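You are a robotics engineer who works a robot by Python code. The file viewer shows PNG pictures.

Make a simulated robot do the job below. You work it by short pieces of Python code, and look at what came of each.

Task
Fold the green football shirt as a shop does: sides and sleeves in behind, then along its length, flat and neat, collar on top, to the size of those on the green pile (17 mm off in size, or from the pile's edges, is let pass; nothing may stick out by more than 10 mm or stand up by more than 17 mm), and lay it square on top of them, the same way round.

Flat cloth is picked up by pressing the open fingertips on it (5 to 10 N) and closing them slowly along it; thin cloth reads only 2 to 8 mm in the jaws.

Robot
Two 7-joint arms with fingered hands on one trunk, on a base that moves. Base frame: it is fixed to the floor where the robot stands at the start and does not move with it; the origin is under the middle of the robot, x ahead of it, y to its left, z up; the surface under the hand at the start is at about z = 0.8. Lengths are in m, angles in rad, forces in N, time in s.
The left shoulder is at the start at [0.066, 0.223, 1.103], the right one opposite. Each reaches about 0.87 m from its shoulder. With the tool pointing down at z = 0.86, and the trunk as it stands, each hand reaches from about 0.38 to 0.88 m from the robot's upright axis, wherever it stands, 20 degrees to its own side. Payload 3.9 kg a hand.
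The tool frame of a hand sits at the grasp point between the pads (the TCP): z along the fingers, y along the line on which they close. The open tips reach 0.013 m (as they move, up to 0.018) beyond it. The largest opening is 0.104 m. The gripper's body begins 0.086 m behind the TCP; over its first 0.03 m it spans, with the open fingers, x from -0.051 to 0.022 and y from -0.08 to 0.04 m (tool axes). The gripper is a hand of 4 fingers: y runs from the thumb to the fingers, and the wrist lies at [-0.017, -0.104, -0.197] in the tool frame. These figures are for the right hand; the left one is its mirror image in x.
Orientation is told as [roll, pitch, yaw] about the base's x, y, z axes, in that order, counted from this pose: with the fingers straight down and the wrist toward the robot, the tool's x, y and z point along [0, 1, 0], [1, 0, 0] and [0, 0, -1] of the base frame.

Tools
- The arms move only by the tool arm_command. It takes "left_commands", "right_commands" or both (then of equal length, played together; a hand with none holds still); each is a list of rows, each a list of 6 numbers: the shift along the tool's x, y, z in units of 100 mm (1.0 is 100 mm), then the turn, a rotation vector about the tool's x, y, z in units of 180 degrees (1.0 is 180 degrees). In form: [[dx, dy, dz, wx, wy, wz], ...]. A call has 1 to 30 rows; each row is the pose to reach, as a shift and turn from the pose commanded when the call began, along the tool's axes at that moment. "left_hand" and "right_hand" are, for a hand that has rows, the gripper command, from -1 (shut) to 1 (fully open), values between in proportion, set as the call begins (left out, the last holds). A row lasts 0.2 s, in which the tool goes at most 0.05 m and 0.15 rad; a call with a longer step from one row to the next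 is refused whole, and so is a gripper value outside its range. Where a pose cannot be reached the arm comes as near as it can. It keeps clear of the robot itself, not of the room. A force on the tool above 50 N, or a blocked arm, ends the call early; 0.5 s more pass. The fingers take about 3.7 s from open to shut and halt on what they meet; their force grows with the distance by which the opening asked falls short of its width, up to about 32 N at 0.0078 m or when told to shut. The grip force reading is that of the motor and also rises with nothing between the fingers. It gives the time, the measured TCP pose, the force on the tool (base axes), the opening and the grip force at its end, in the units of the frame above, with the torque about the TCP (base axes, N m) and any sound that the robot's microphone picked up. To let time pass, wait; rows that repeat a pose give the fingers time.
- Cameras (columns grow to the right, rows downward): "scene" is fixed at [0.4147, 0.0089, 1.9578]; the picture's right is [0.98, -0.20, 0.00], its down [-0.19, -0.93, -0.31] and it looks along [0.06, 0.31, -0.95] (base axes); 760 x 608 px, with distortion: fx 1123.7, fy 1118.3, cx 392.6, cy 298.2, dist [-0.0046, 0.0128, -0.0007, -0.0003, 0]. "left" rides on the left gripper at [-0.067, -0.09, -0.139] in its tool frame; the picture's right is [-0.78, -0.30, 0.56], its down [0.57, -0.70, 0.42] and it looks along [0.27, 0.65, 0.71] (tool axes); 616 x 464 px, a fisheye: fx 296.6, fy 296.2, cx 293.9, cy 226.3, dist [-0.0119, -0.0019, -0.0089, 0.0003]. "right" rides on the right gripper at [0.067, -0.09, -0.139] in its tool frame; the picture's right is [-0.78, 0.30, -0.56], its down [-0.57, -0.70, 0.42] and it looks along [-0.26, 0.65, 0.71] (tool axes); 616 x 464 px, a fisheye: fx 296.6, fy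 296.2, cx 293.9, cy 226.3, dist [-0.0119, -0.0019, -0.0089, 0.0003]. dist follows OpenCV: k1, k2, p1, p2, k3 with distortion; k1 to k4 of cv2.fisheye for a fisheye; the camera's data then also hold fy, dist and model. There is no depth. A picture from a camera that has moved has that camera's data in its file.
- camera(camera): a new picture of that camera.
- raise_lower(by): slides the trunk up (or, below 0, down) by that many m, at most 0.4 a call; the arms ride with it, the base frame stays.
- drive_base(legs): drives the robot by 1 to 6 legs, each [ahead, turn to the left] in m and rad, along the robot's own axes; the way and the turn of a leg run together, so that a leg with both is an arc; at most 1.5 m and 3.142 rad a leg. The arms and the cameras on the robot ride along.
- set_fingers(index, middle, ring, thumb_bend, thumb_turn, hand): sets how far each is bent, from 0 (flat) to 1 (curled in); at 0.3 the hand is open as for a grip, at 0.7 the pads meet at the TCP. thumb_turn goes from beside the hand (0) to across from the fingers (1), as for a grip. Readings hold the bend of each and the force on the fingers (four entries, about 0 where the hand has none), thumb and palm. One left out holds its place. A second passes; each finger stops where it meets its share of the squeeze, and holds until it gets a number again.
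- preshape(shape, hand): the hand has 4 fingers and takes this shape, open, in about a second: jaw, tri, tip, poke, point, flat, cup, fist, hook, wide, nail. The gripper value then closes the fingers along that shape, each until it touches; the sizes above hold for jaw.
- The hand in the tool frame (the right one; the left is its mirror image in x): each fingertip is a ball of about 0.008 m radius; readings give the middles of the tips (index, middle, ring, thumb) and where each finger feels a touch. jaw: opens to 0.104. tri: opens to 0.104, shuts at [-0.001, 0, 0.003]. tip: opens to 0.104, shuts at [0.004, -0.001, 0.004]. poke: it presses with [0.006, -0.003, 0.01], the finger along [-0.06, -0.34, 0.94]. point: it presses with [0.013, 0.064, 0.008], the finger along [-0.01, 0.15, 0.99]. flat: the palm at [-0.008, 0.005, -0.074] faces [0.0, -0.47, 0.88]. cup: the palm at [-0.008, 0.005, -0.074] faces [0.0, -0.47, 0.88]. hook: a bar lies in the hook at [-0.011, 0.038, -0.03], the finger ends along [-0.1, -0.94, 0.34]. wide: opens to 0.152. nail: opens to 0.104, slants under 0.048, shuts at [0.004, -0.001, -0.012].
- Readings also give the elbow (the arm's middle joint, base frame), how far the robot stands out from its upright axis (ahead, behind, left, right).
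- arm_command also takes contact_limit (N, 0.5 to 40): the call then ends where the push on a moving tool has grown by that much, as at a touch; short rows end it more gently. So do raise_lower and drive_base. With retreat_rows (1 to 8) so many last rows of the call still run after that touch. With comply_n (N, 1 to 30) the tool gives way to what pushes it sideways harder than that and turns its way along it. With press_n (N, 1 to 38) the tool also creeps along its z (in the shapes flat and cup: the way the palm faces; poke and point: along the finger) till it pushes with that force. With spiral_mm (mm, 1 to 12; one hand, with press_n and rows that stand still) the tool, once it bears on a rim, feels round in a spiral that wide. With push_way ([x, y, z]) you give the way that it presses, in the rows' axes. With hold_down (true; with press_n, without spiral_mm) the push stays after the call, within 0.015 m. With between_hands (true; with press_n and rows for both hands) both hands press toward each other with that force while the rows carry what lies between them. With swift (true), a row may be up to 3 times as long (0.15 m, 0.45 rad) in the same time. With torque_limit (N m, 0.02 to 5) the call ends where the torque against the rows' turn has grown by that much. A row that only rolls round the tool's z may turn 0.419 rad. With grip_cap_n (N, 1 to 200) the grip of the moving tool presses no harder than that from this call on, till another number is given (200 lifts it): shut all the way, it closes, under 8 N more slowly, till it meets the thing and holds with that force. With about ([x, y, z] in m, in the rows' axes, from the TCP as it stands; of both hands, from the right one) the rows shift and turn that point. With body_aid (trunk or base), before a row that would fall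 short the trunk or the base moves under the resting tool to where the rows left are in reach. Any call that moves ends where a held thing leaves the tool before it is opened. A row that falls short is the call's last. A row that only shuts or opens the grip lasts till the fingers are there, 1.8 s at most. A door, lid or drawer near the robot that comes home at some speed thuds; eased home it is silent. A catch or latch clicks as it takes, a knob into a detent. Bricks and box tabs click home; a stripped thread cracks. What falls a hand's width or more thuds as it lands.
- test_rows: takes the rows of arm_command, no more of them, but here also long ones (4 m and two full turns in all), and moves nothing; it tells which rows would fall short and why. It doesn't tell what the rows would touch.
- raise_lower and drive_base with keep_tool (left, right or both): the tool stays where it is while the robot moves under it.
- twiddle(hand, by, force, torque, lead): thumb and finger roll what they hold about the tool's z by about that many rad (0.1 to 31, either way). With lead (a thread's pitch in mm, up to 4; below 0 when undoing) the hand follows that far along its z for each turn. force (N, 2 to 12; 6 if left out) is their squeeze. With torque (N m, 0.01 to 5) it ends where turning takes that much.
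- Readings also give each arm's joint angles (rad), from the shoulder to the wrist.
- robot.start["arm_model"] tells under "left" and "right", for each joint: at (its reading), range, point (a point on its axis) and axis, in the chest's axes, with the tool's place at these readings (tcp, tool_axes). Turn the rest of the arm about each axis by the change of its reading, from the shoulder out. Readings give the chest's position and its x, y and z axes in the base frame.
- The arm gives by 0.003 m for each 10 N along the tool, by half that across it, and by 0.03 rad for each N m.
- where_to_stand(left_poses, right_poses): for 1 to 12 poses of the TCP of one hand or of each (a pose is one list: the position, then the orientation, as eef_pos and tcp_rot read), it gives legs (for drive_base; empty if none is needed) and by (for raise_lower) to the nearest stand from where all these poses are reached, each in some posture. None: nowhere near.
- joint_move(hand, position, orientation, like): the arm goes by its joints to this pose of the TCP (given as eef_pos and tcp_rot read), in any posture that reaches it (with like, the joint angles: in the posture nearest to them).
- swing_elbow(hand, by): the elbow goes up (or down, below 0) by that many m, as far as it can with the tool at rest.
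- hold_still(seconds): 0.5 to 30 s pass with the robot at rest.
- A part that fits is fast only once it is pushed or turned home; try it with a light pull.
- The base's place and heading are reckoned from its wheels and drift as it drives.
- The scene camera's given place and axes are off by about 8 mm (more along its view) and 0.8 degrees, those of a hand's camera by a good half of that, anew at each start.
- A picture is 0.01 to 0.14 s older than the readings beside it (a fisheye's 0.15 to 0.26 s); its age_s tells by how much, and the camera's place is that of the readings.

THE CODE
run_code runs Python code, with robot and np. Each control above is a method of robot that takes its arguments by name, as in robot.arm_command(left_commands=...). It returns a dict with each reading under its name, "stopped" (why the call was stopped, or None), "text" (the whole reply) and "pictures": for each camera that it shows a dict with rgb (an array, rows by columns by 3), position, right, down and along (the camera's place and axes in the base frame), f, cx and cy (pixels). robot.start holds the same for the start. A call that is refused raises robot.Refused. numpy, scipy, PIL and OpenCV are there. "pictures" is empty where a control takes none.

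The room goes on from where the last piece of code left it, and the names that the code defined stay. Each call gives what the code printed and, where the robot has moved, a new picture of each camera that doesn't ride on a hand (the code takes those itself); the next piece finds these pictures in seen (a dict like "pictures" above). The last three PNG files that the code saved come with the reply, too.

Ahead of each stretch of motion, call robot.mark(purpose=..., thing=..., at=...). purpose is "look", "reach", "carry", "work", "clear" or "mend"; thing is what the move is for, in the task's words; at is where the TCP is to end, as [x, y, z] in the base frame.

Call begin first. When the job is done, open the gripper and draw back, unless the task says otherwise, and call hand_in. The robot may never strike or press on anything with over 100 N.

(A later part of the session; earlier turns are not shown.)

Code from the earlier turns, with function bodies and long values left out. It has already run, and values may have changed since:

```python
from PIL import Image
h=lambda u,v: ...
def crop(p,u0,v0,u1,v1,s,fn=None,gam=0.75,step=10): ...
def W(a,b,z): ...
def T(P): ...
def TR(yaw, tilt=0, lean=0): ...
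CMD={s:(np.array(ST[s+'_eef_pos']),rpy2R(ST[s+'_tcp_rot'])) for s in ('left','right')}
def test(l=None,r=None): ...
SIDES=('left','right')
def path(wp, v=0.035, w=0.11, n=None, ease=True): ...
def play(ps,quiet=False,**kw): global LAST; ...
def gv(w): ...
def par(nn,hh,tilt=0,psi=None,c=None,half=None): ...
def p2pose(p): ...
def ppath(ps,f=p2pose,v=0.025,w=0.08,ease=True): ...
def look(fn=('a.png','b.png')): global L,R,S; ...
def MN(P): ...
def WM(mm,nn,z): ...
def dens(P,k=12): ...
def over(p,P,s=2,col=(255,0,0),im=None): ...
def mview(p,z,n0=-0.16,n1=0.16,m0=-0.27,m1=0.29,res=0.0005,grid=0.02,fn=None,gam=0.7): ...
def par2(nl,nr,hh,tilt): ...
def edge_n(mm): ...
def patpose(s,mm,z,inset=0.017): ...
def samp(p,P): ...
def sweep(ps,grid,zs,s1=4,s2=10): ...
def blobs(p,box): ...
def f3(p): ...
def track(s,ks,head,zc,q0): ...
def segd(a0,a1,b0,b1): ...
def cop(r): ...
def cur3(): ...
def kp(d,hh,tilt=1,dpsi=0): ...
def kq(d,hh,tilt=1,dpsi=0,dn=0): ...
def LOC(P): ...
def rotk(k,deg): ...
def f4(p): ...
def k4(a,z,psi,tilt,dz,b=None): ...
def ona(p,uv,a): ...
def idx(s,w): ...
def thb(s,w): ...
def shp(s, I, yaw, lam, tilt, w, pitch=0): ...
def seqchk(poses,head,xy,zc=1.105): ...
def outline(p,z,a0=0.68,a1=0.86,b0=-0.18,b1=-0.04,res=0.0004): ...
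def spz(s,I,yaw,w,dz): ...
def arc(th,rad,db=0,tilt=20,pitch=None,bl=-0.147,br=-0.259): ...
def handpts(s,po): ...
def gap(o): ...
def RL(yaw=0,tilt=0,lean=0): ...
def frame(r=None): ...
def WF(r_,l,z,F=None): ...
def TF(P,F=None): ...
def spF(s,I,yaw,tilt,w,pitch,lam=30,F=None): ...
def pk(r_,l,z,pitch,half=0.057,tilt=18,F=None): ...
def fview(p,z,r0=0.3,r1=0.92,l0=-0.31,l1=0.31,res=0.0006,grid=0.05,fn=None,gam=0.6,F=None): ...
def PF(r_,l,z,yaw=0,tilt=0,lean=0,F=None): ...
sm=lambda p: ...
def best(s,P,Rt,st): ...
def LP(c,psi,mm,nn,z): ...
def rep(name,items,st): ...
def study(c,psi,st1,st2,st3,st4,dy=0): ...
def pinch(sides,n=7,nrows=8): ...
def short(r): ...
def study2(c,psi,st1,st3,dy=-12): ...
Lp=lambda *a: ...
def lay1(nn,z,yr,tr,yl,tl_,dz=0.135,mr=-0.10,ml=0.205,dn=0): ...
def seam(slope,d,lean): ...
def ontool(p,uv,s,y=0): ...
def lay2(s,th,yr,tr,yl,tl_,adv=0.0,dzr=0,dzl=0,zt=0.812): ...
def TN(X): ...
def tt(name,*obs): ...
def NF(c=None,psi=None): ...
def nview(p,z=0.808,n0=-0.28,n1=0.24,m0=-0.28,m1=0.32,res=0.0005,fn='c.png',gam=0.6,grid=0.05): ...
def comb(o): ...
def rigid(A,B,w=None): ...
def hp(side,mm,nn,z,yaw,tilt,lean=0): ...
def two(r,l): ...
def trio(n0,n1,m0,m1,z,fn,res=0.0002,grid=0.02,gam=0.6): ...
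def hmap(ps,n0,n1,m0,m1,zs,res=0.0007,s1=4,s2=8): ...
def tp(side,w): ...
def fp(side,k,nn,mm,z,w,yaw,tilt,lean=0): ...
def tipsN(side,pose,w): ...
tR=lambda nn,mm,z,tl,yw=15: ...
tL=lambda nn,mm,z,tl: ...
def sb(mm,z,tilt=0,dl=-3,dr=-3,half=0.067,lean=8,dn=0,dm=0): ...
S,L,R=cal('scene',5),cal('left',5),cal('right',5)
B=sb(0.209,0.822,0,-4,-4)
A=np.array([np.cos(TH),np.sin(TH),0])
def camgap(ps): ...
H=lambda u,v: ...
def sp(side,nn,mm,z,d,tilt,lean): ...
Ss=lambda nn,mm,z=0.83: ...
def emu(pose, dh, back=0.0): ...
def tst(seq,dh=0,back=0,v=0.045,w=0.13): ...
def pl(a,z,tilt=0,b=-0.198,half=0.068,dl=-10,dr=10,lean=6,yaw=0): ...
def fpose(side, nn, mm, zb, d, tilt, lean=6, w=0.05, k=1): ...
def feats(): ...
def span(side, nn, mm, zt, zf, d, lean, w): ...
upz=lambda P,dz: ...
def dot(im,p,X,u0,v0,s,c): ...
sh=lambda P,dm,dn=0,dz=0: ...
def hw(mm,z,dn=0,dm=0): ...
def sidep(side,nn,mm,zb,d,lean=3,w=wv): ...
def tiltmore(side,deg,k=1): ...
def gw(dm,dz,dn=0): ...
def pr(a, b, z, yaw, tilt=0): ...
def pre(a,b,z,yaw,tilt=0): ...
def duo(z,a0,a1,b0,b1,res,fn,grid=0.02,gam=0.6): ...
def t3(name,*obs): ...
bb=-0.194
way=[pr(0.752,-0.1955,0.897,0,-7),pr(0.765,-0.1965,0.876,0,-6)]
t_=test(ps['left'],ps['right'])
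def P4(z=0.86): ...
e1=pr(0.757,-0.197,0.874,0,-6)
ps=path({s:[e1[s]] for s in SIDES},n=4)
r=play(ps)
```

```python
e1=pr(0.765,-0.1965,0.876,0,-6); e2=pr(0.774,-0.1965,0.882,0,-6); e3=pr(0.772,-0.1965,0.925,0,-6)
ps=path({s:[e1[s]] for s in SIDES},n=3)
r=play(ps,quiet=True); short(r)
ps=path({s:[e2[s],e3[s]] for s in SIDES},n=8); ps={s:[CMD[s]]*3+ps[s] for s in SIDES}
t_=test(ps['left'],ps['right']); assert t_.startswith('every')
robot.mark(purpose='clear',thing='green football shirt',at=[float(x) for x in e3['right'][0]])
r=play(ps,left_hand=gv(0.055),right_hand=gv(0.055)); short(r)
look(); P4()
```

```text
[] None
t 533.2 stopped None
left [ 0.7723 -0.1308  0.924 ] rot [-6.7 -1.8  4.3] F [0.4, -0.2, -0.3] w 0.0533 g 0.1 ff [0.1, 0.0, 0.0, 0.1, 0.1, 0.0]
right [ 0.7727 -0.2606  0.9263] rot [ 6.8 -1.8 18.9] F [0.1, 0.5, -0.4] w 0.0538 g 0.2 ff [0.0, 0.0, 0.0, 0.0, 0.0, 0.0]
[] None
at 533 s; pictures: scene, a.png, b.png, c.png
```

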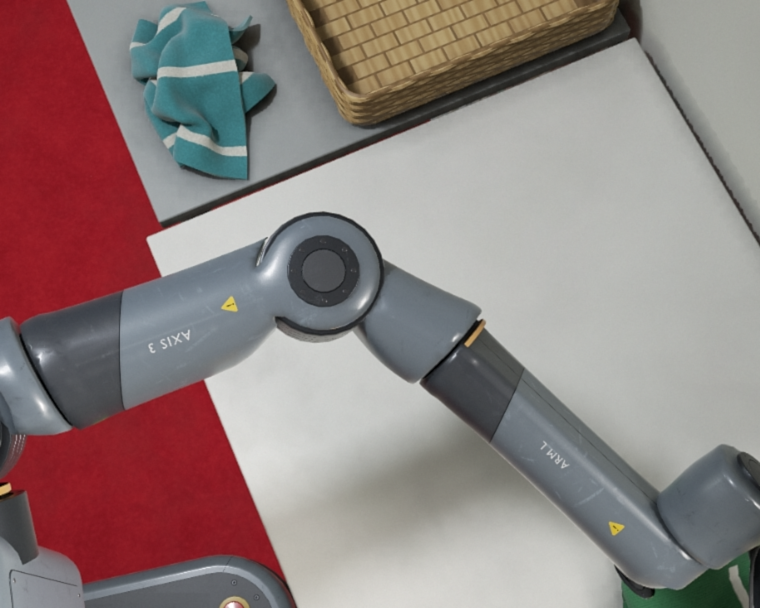

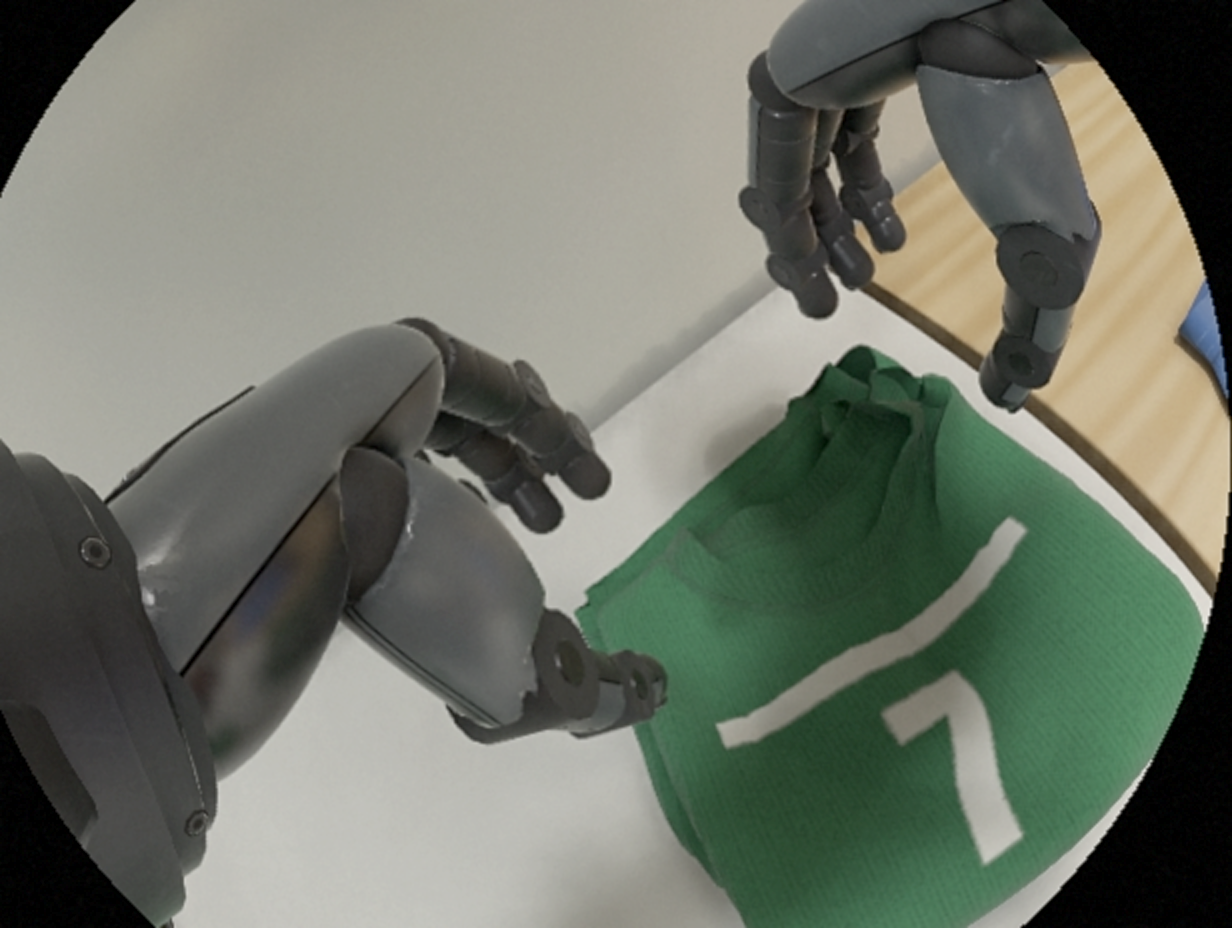

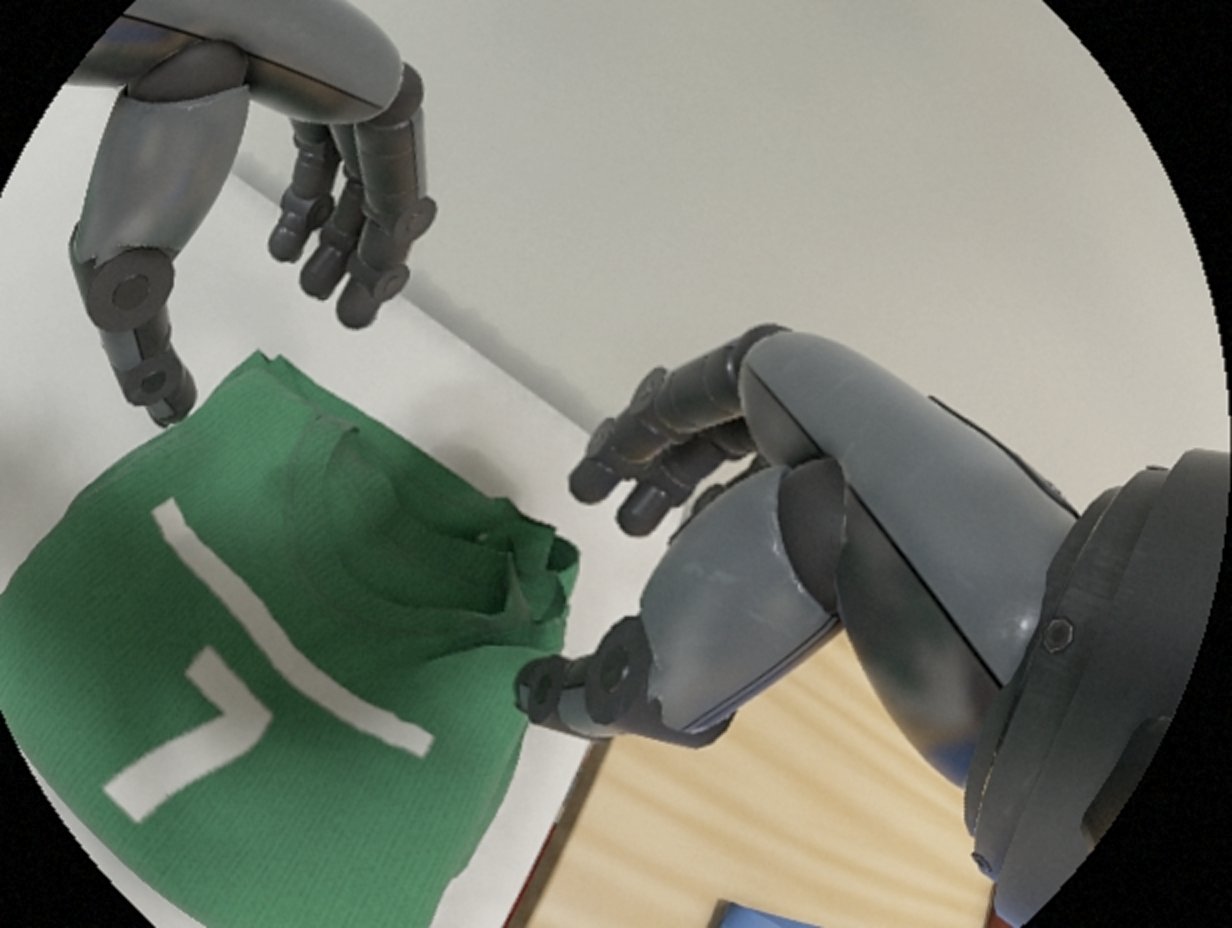

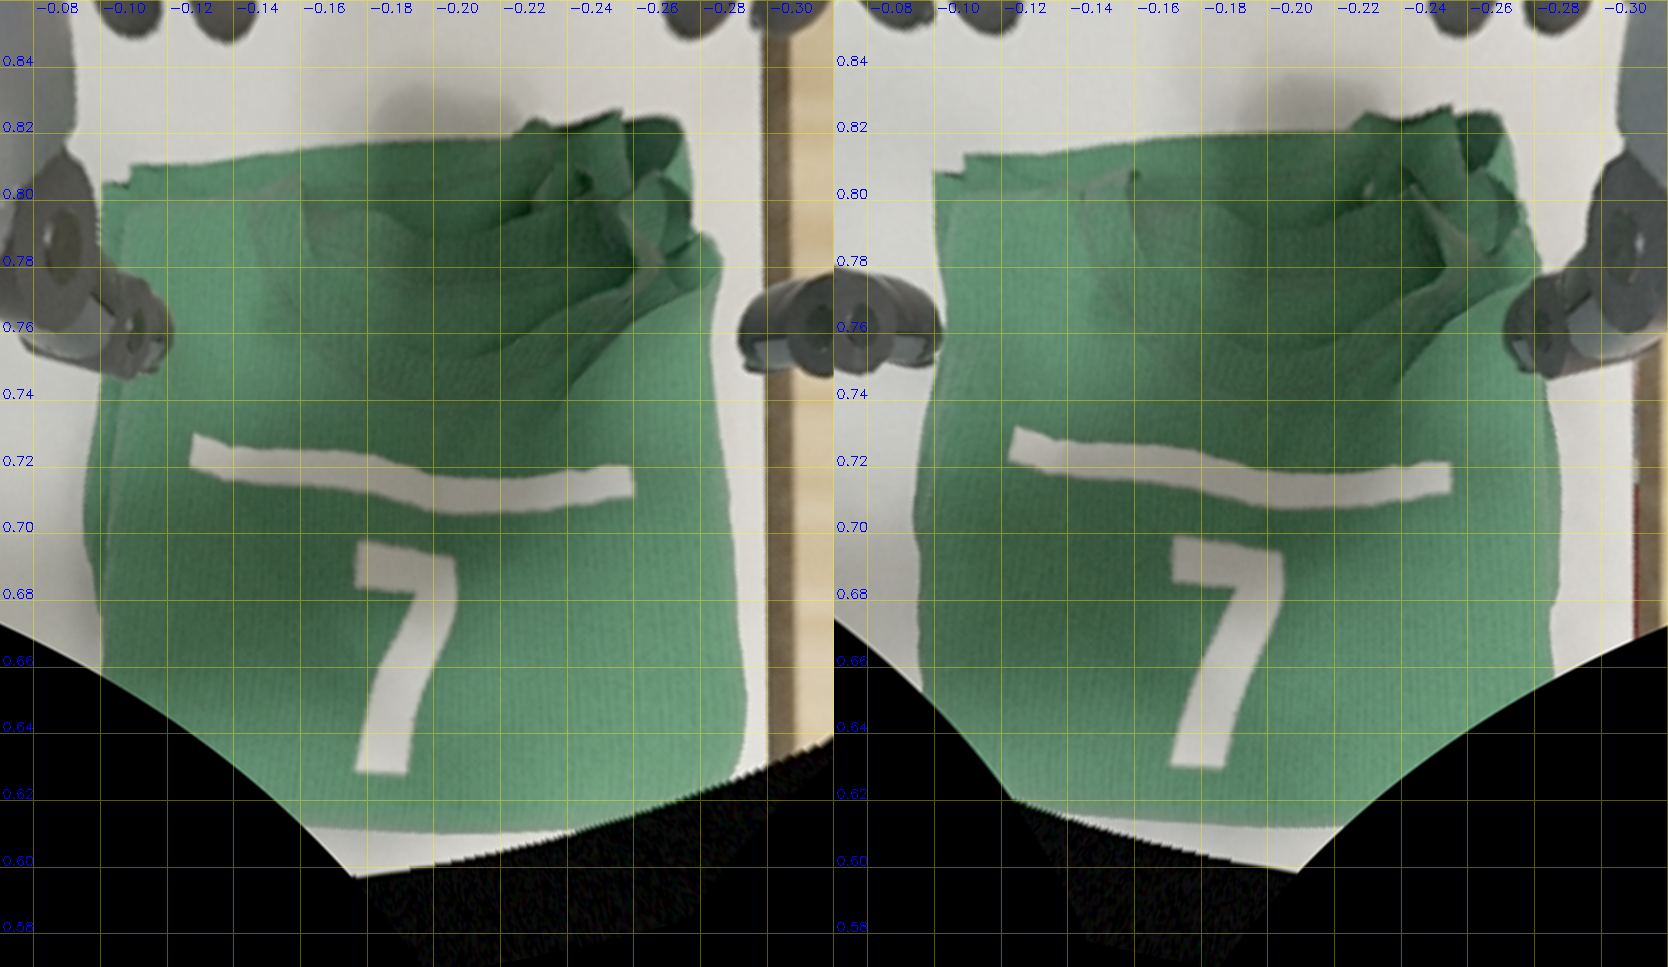

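```python
def hm(ps,a0,a1,b0,b1,zs,res=0.0006,s1=4,s2=8):
    aa,bb_=np.meshgrid(np.arange(a1,a0,-res),np.arange(b1,b0,-res),indexing='ij')
    G=aa[...,None]*A+bb_[...,None]*B
    Z,C=sweep(ps,G,zs,s1,s2); return aa,bb_,Z,C
def table(aa,bb_,Z,C,al,bl,thr=0.55):
    print('  b   ',' '.join('%4d'%round(b*1000) for b in bl))
    for a in al:
        i=np.argmin(abs(aa[:,0]-a)); print('%6.3f'%a,' '.join(('%4d'%round((Z[i,j]-0.8)*1000) if C[i,j]>thr else '   .') for j in [np.argmin(abs(bb_[0]-b)) for b in bl]))
HM=hm([L,R],0.6,0.84,-0.30,-0.09,np.arange(0.83,0.905,0.001))
table(*HM,np.arange(0.83,0.605,-0.01),np.arange(-0.10,-0.295,-0.01))
crop(L,370,160,490,280,9,'a.png',0.5,20); crop(R,200,230,300,340,10,'b.png',0.5,20)
a=crop(L,280,235,390,345,8,None,0.5,20); b=crop(R,110,165,220,275,8,None,0.5,20); Image.fromarray(np.hstack([a,b])).save('c.png')
```

```text
b    -100 -110 -120 -130 -140 -150 -160 -170 -180 -190 -200 -210 -220 -230 -240 -250 -260 -270 -280 -290
 0.830    .    .    .    .    .    .    .    .    .    .    .    .    .    .   72   69    .   68    .    .
 0.820    .    .    .    .    .    .    .    .    .    .    .    .    .    .   79    .    .   72    .    .
 0.810    .    .    .    .    .    .    .    .    .    .    .    .    .    .   80    .    .   74   69    .
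 0.800    .    .    .    .    .    .  103    .    .   48    .    .   70   70    .    .    .   68   68   64
 0.790    .    .    .    .    .    .   69    .    .    .    .   78    .    .    .    .    .   69    .   70
 0.780    .    .    .    .    .   64   66    .    .    .    .    .   79    .    .   83    .    .    .    .
 0.770    .    .    .    .    .    .    .    .    .    .    .    .    .    .   86   86    .    .    .    .
 0.760    .    .    .    .    .    .    .    .    .    .    .    .   76   76   90   88    .    .    .    .
 0.750    .    .    .    .    .    .    .    .    .    .    .    .   78   76   76   79    .    .    .    .
 0.740   64    .    .   48    .    .    .   30   42    .    .    .    .   74   74   77    .    .    .    .
 0.730   66    .    .   30    .    .   30   31   54   55   48   30    .    .   72    .    .    .   58   58
 0.720   64    .    .   30   30   30   30   35   53   55   39   30   95   90   82   76   76    .   59   59
 0.710   65    .    .   46   35    .   36   47   56   50   41    .  105  105   84   78   78    .   62   60
 0.700   64    .    .    .    .    .    .    .    .   39   45    .  105  105   93   80    .    .   66    .
 0.690   67   68    .    .    .    .    .   79   79   44   66   67  105  105    .    .    .    .   70    .
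 0.680    .    .    .    .    .    .    .    .    .   78   72   70    .    .    .    .    .    .    .    .
 0.670   80   87    .    .    .    .    .    .   77   78   75   73    .    .    .    .    .    .    .    .
 0.660   85   92  100  105    .    .    .   77   76   75   75   74    .    .    .    .    .    .    .    .
 0.650   91   98  105    .    .    .    .   80   79   75   74    .    .    .    .    .    .    .    .    .
 0.640   98  105    .    .    .    .    .   81   81   77   76    .    .    .    .    .    .    .    .    .
 0.630    .    .    .    .    .    .    .    .    .    .    .    .    .    .    .    .    .    .    .    .
 0.620    .    .    .    .    .    .    .    .    .    .    .    .    .    .    .    .    .    .    .    .
 0.610    .    .    .    .    .    .    .    .    .    .   65    .    .    .    .    .    .    .    .    .
at 533 s; pictures: a.png, b.png, c.png
```

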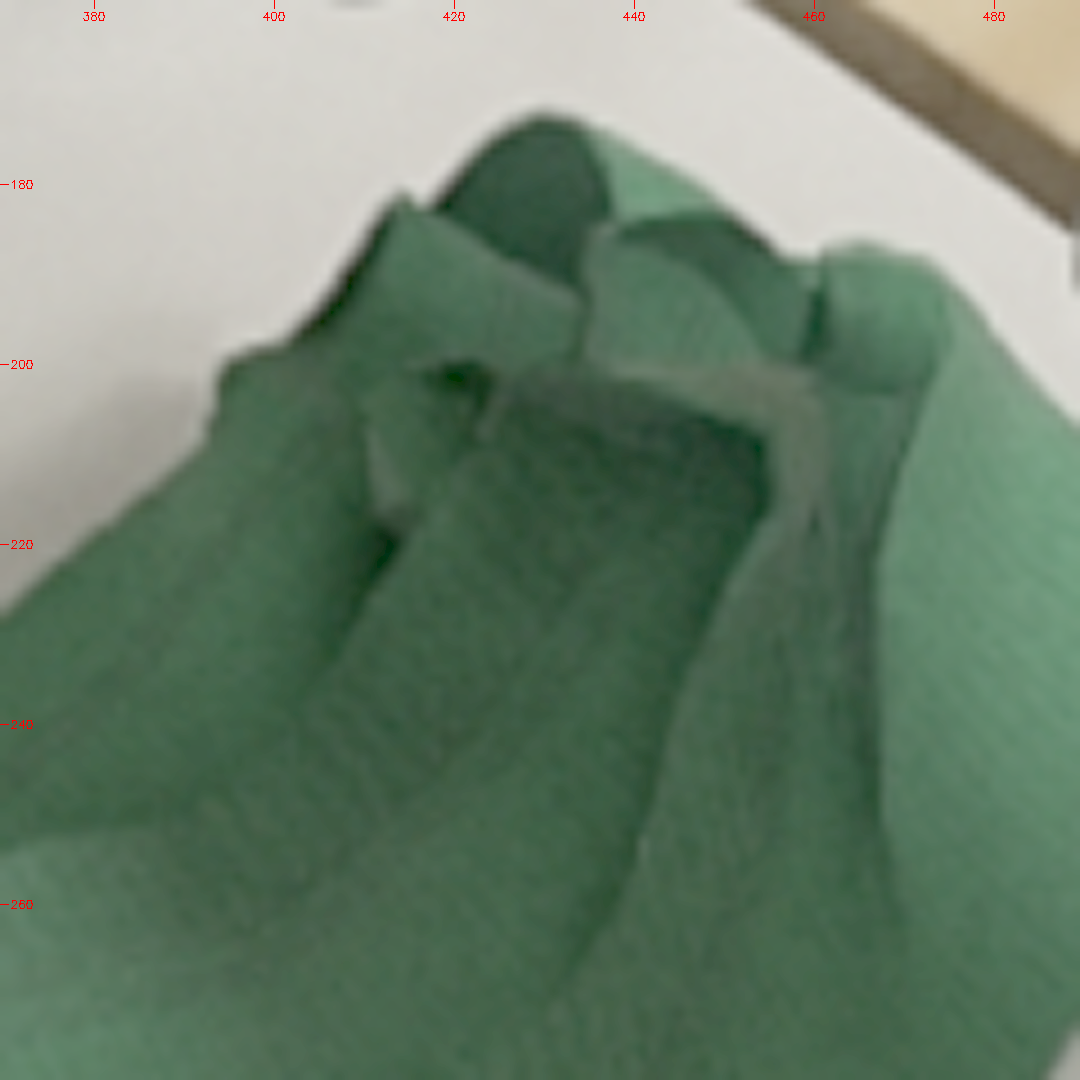

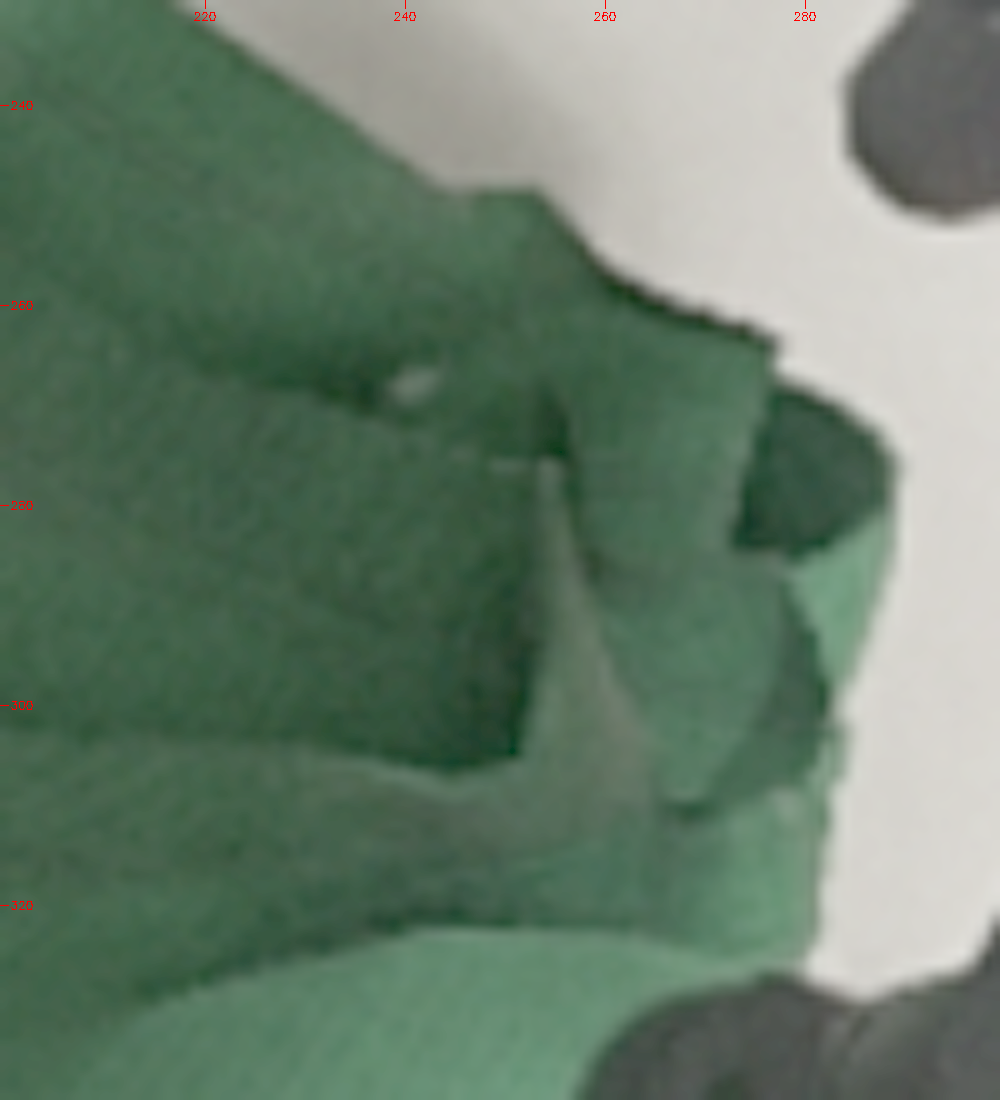

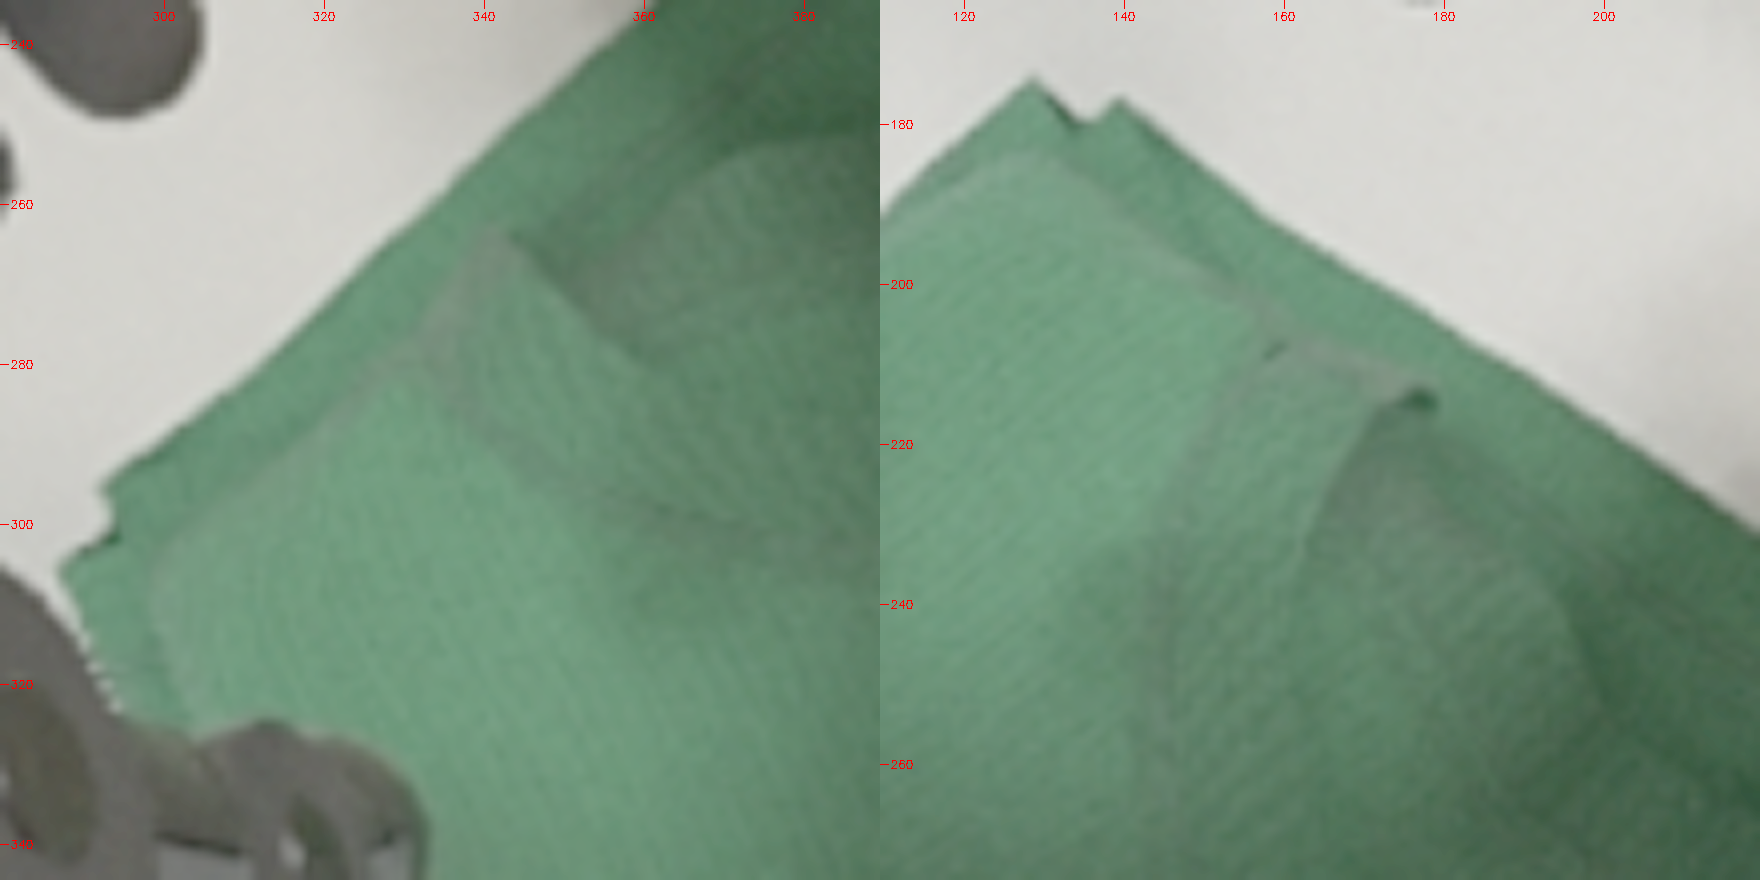

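```python
def ft(side,a,b,zb,yaw,tilt,lean=5,w=0.07,k=1):
    Rm=TR(yaw,tilt,lean if side=='left' else -lean); return (W(a,b,zb+0.008)-Rm@tp(side,w)[k],Rm)
def tipsT(side,pose,w): return np.array([T(pose[0]+pose[1]@t) for t in tp(side,w)]).round(3)
wv=0.07
s0={'left':ft('left',0.752,-0.130,0.858,-6,-14),'right':ft('right',0.742,-0.256,0.868,6,-11)}
s1={'left':ft('left',0.775,-0.130,0.850,-6,-14),'right':ft('right',0.82,-0.258,0.858,6,-11)}
for s in SIDES: print(s,tipsT(s,s0[s],wv))
ps=path({s:[upz(s0[s],0.035),s0[s]] for s in SIDES},v=0.014,w=0.07)
q=path({s:[upz(s0[s],0.035),s0[s],s1[s]] for s in SIDES},v=0.014,w=0.07)
t_=test(q['left'],q['right']); print(t_.split('\n')[0][:200],min(camgap(q))); assert t_.startswith('every') and min(camgap(q))>0.038
robot.mark(purpose='reach',thing='green football shirt',at=[float(x) for x in s0['right'][0]])
r=play(ps,left_hand=gv(wv),right_hand=gv(wv)); short(r)
look(); P4()
```

```text
left [[ 0.75  -0.151  0.869]
 [ 0.752 -0.13   0.866]
 [ 0.755 -0.108  0.868]
 [ 0.668 -0.132  0.889]]
right [[ 0.74  -0.235  0.879]
 [ 0.742 -0.256  0.876]
 [ 0.745 -0.278  0.878]
 [ 0.657 -0.254  0.895]]
right hand would fall short: row 17 (row 17: the arm is stretched; short by 0.004 m and 0.0 rad; the last pose is in reach with the trunk moved by -0.05 m; with body_aid the robot looks for a place fr 0.018
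Traceback (most recent call last):
  File "code242", line 10, in <module>
    t_=test(q['left'],q['right']); print(t_.split('\n')[0][:200],min(camgap(q))); assert t_.startswith('every') and min(camgap(q))>0.038
                                                                                         ^^^^^^^^^^^^^^^^^^^^^^^^^^^^^^^^^^^^^^^^^^^^^^^
AssertionError
at 533 s; pictures: scene
```

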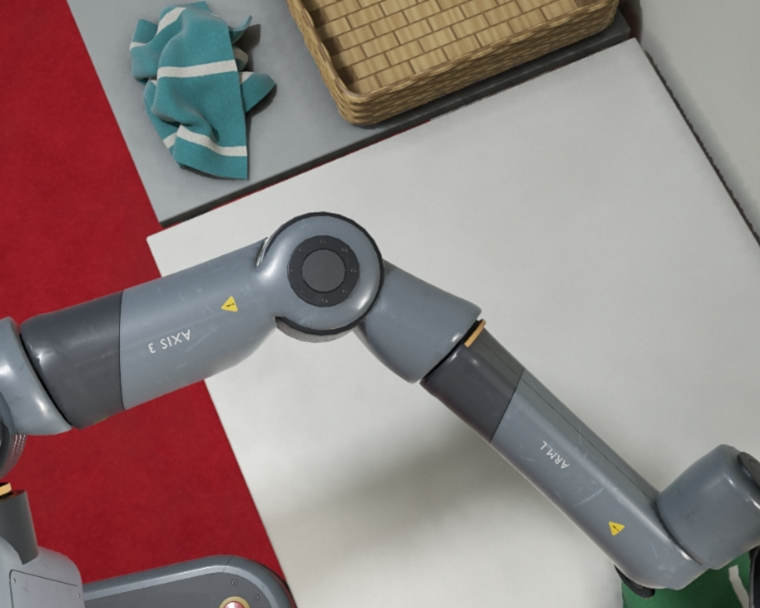

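```python
s0={'left':ft('left',0.754,-0.130,0.858,-14,-12,8),'right':ft('right',0.742,-0.256,0.868,14,-9,8)}
s1={'left':ft('left',0.778,-0.130,0.850,-14,-12,8),'right':ft('right',0.82,-0.258,0.858,14,-7,8)}
for s in SIDES: print(s,tipsT(s,s0[s],wv))
ps=path({s:[upz(s0[s],0.035),s0[s]] for s in SIDES},v=0.014,w=0.07)
q=path({s:[upz(s0[s],0.035),s0[s],s1[s]] for s in SIDES},v=0.014,w=0.07)
t_=test(q['left'],q['right']); print(t_.split('\n')[0][:200],min(camgap(q))); assert t_.startswith('every') and min(camgap(q))>0.038
robot.mark(purpose='reach',thing='green football shirt',at=[float(x) for x in s0['right'][0]])
r=play(ps,left_hand=gv(wv),right_hand=gv(wv)); short(r)
look(); P4()
```

```text
left [[ 0.749 -0.15   0.87 ]
 [ 0.754 -0.13   0.866]
 [ 0.76  -0.108  0.867]
 [ 0.67  -0.12   0.887]]
right [[ 0.737 -0.236  0.88 ]
 [ 0.742 -0.256  0.876]
 [ 0.748 -0.278  0.877]
 [ 0.657 -0.266  0.893]]
every row is in reach 0.054
t 535.4 stopped None
left [ 0.7119 -0.1298  0.8811] rot [-8.2 11.9 -1.6] F [0.2, -0.1, 0.0] w 0.0673 g 0.1 ff [0.1, 0.1, 0.0, 0.1, 0.1, 0.0]
right [ 0.6999 -0.2549  0.8895] rot [ 7.7  9.  26.7] F [0.3, 0.3, -0.2] w 0.0685 g 0.1 ff [0.0, 0.0, 0.1, 0.0, 0.1, 0.0]
[] None
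at 536 s; pictures: scene, a.png, b.png, c.png
```

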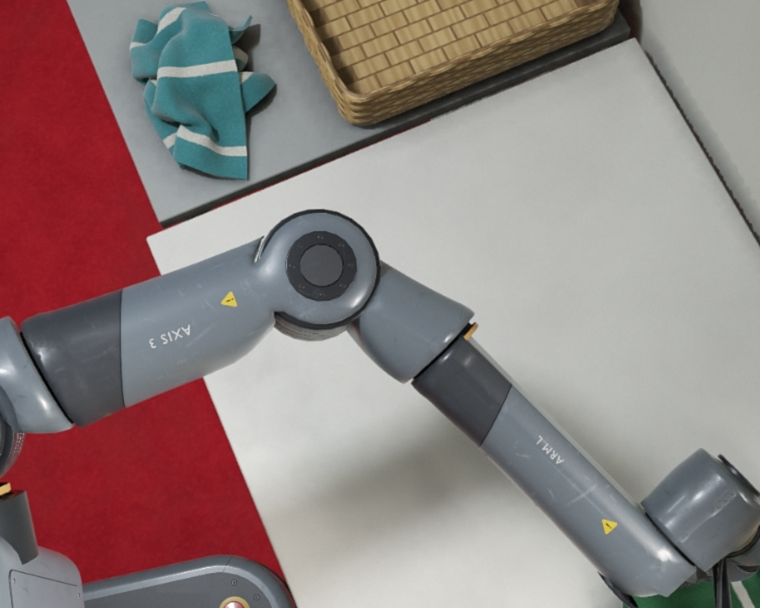

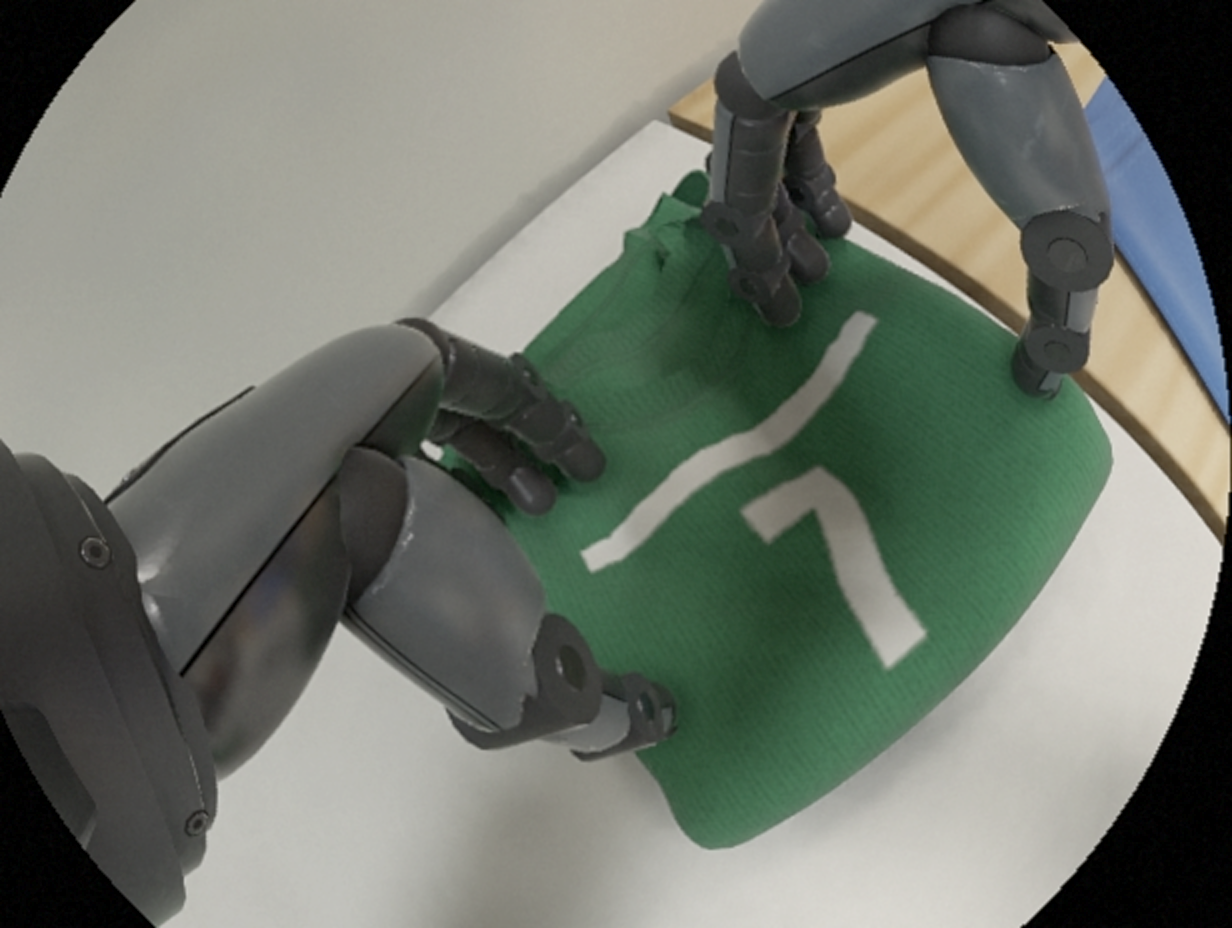

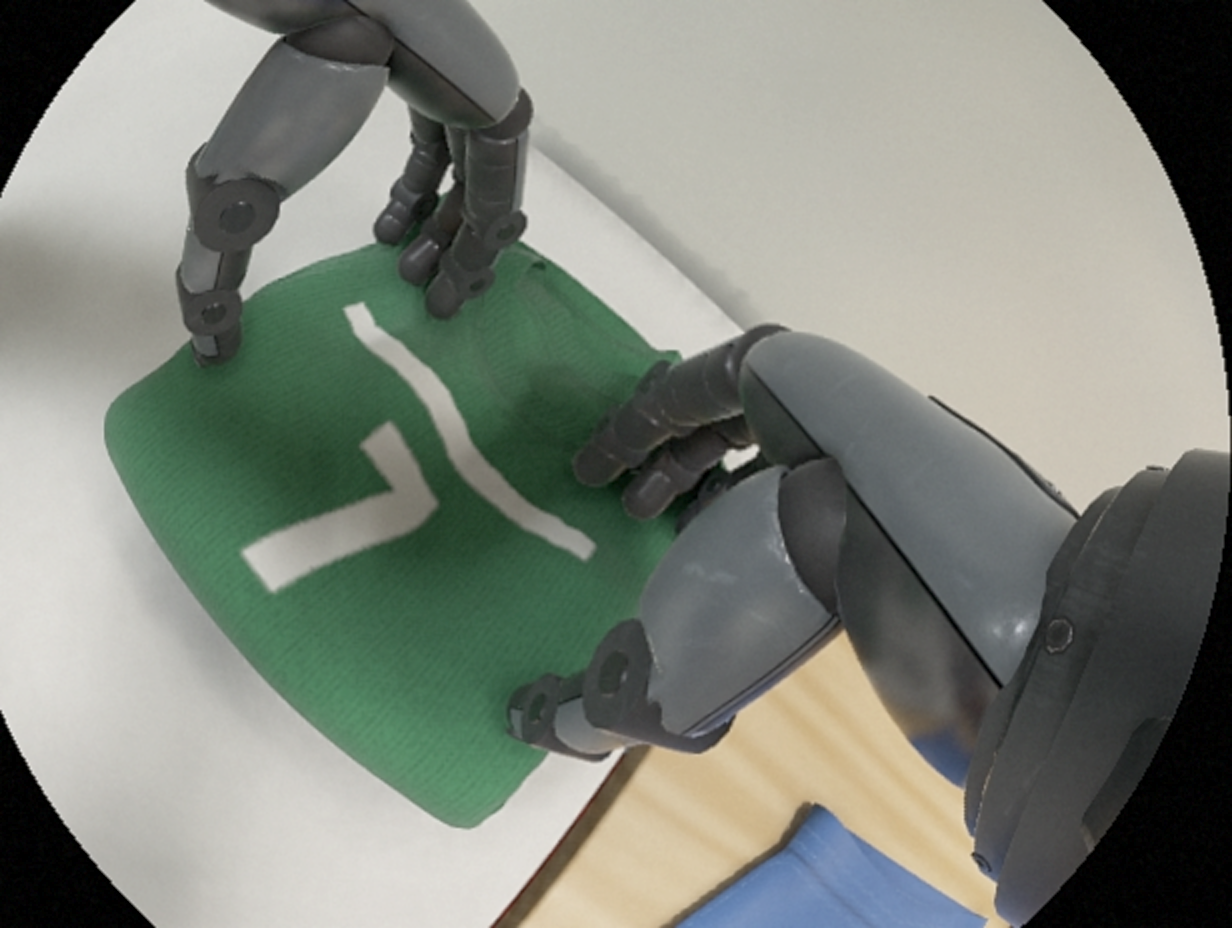

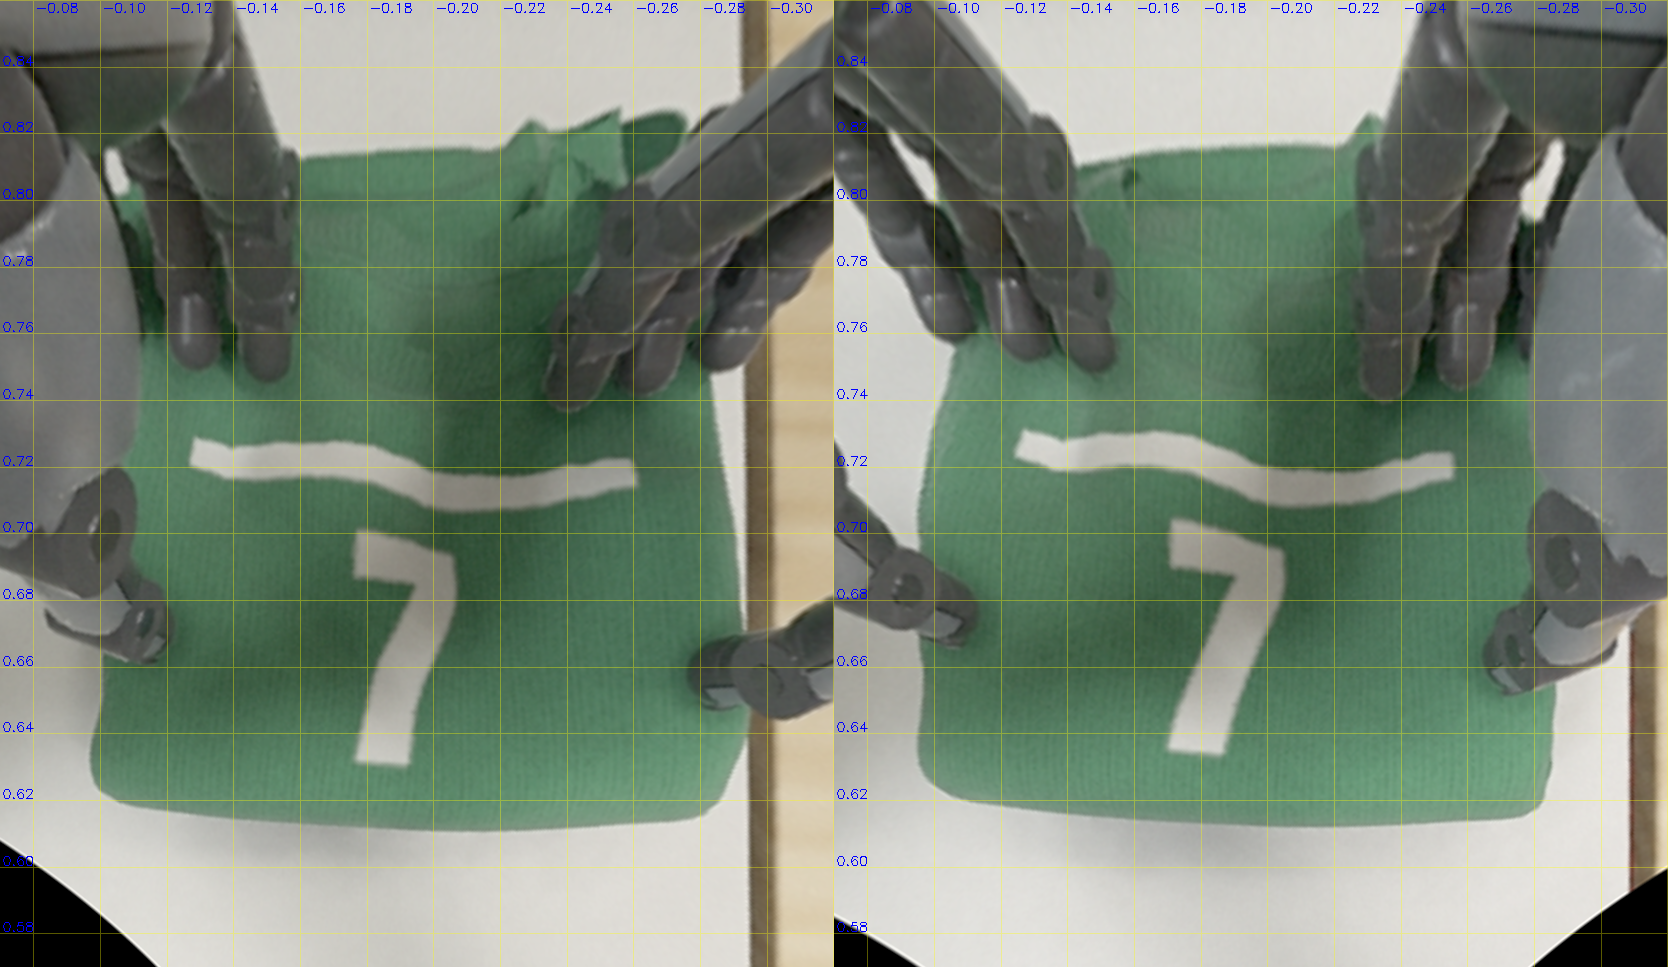

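```python
k1={'left':ft('left',0.757,-0.130,0.850,-14,-12,8),'right':ft('right',0.752,-0.256,0.865,14,-9,8)}
k2={'left':ft('left',0.772,-0.130,0.849,-14,-12,8),'right':ft('right',0.782,-0.257,0.862,14,-8,8)}
ps=path({s:[k1[s],k2[s]] for s in SIDES},v=0.006,w=0.07)
robot.mark(purpose='work',thing='green football shirt',at=[float(x) for x in k2['right'][0]])
r=play(ps,contact_limit=6); short(r)
look(); P4()
```

```text
t 538.5 stopped None
left [ 0.7292 -0.1302  0.8744] rot [-8.2 11.6 -1.6] F [-1.9, -0.4, 4.2] w 0.068 g 0.0 ff [0.0, 0.0, 0.0, 0.0, 0.0, 0.0]
right [ 0.7392 -0.2551  0.8832] rot [ 7.8  8.2 26.6] F [0.0, 0.1, -0.1] w 0.0685 g 0.2 ff [0.0, 0.0, 0.1, 0.1, 0.1, 0.1]
[] None
at 541 s; pictures: scene, a.png, b.png, c.png
```

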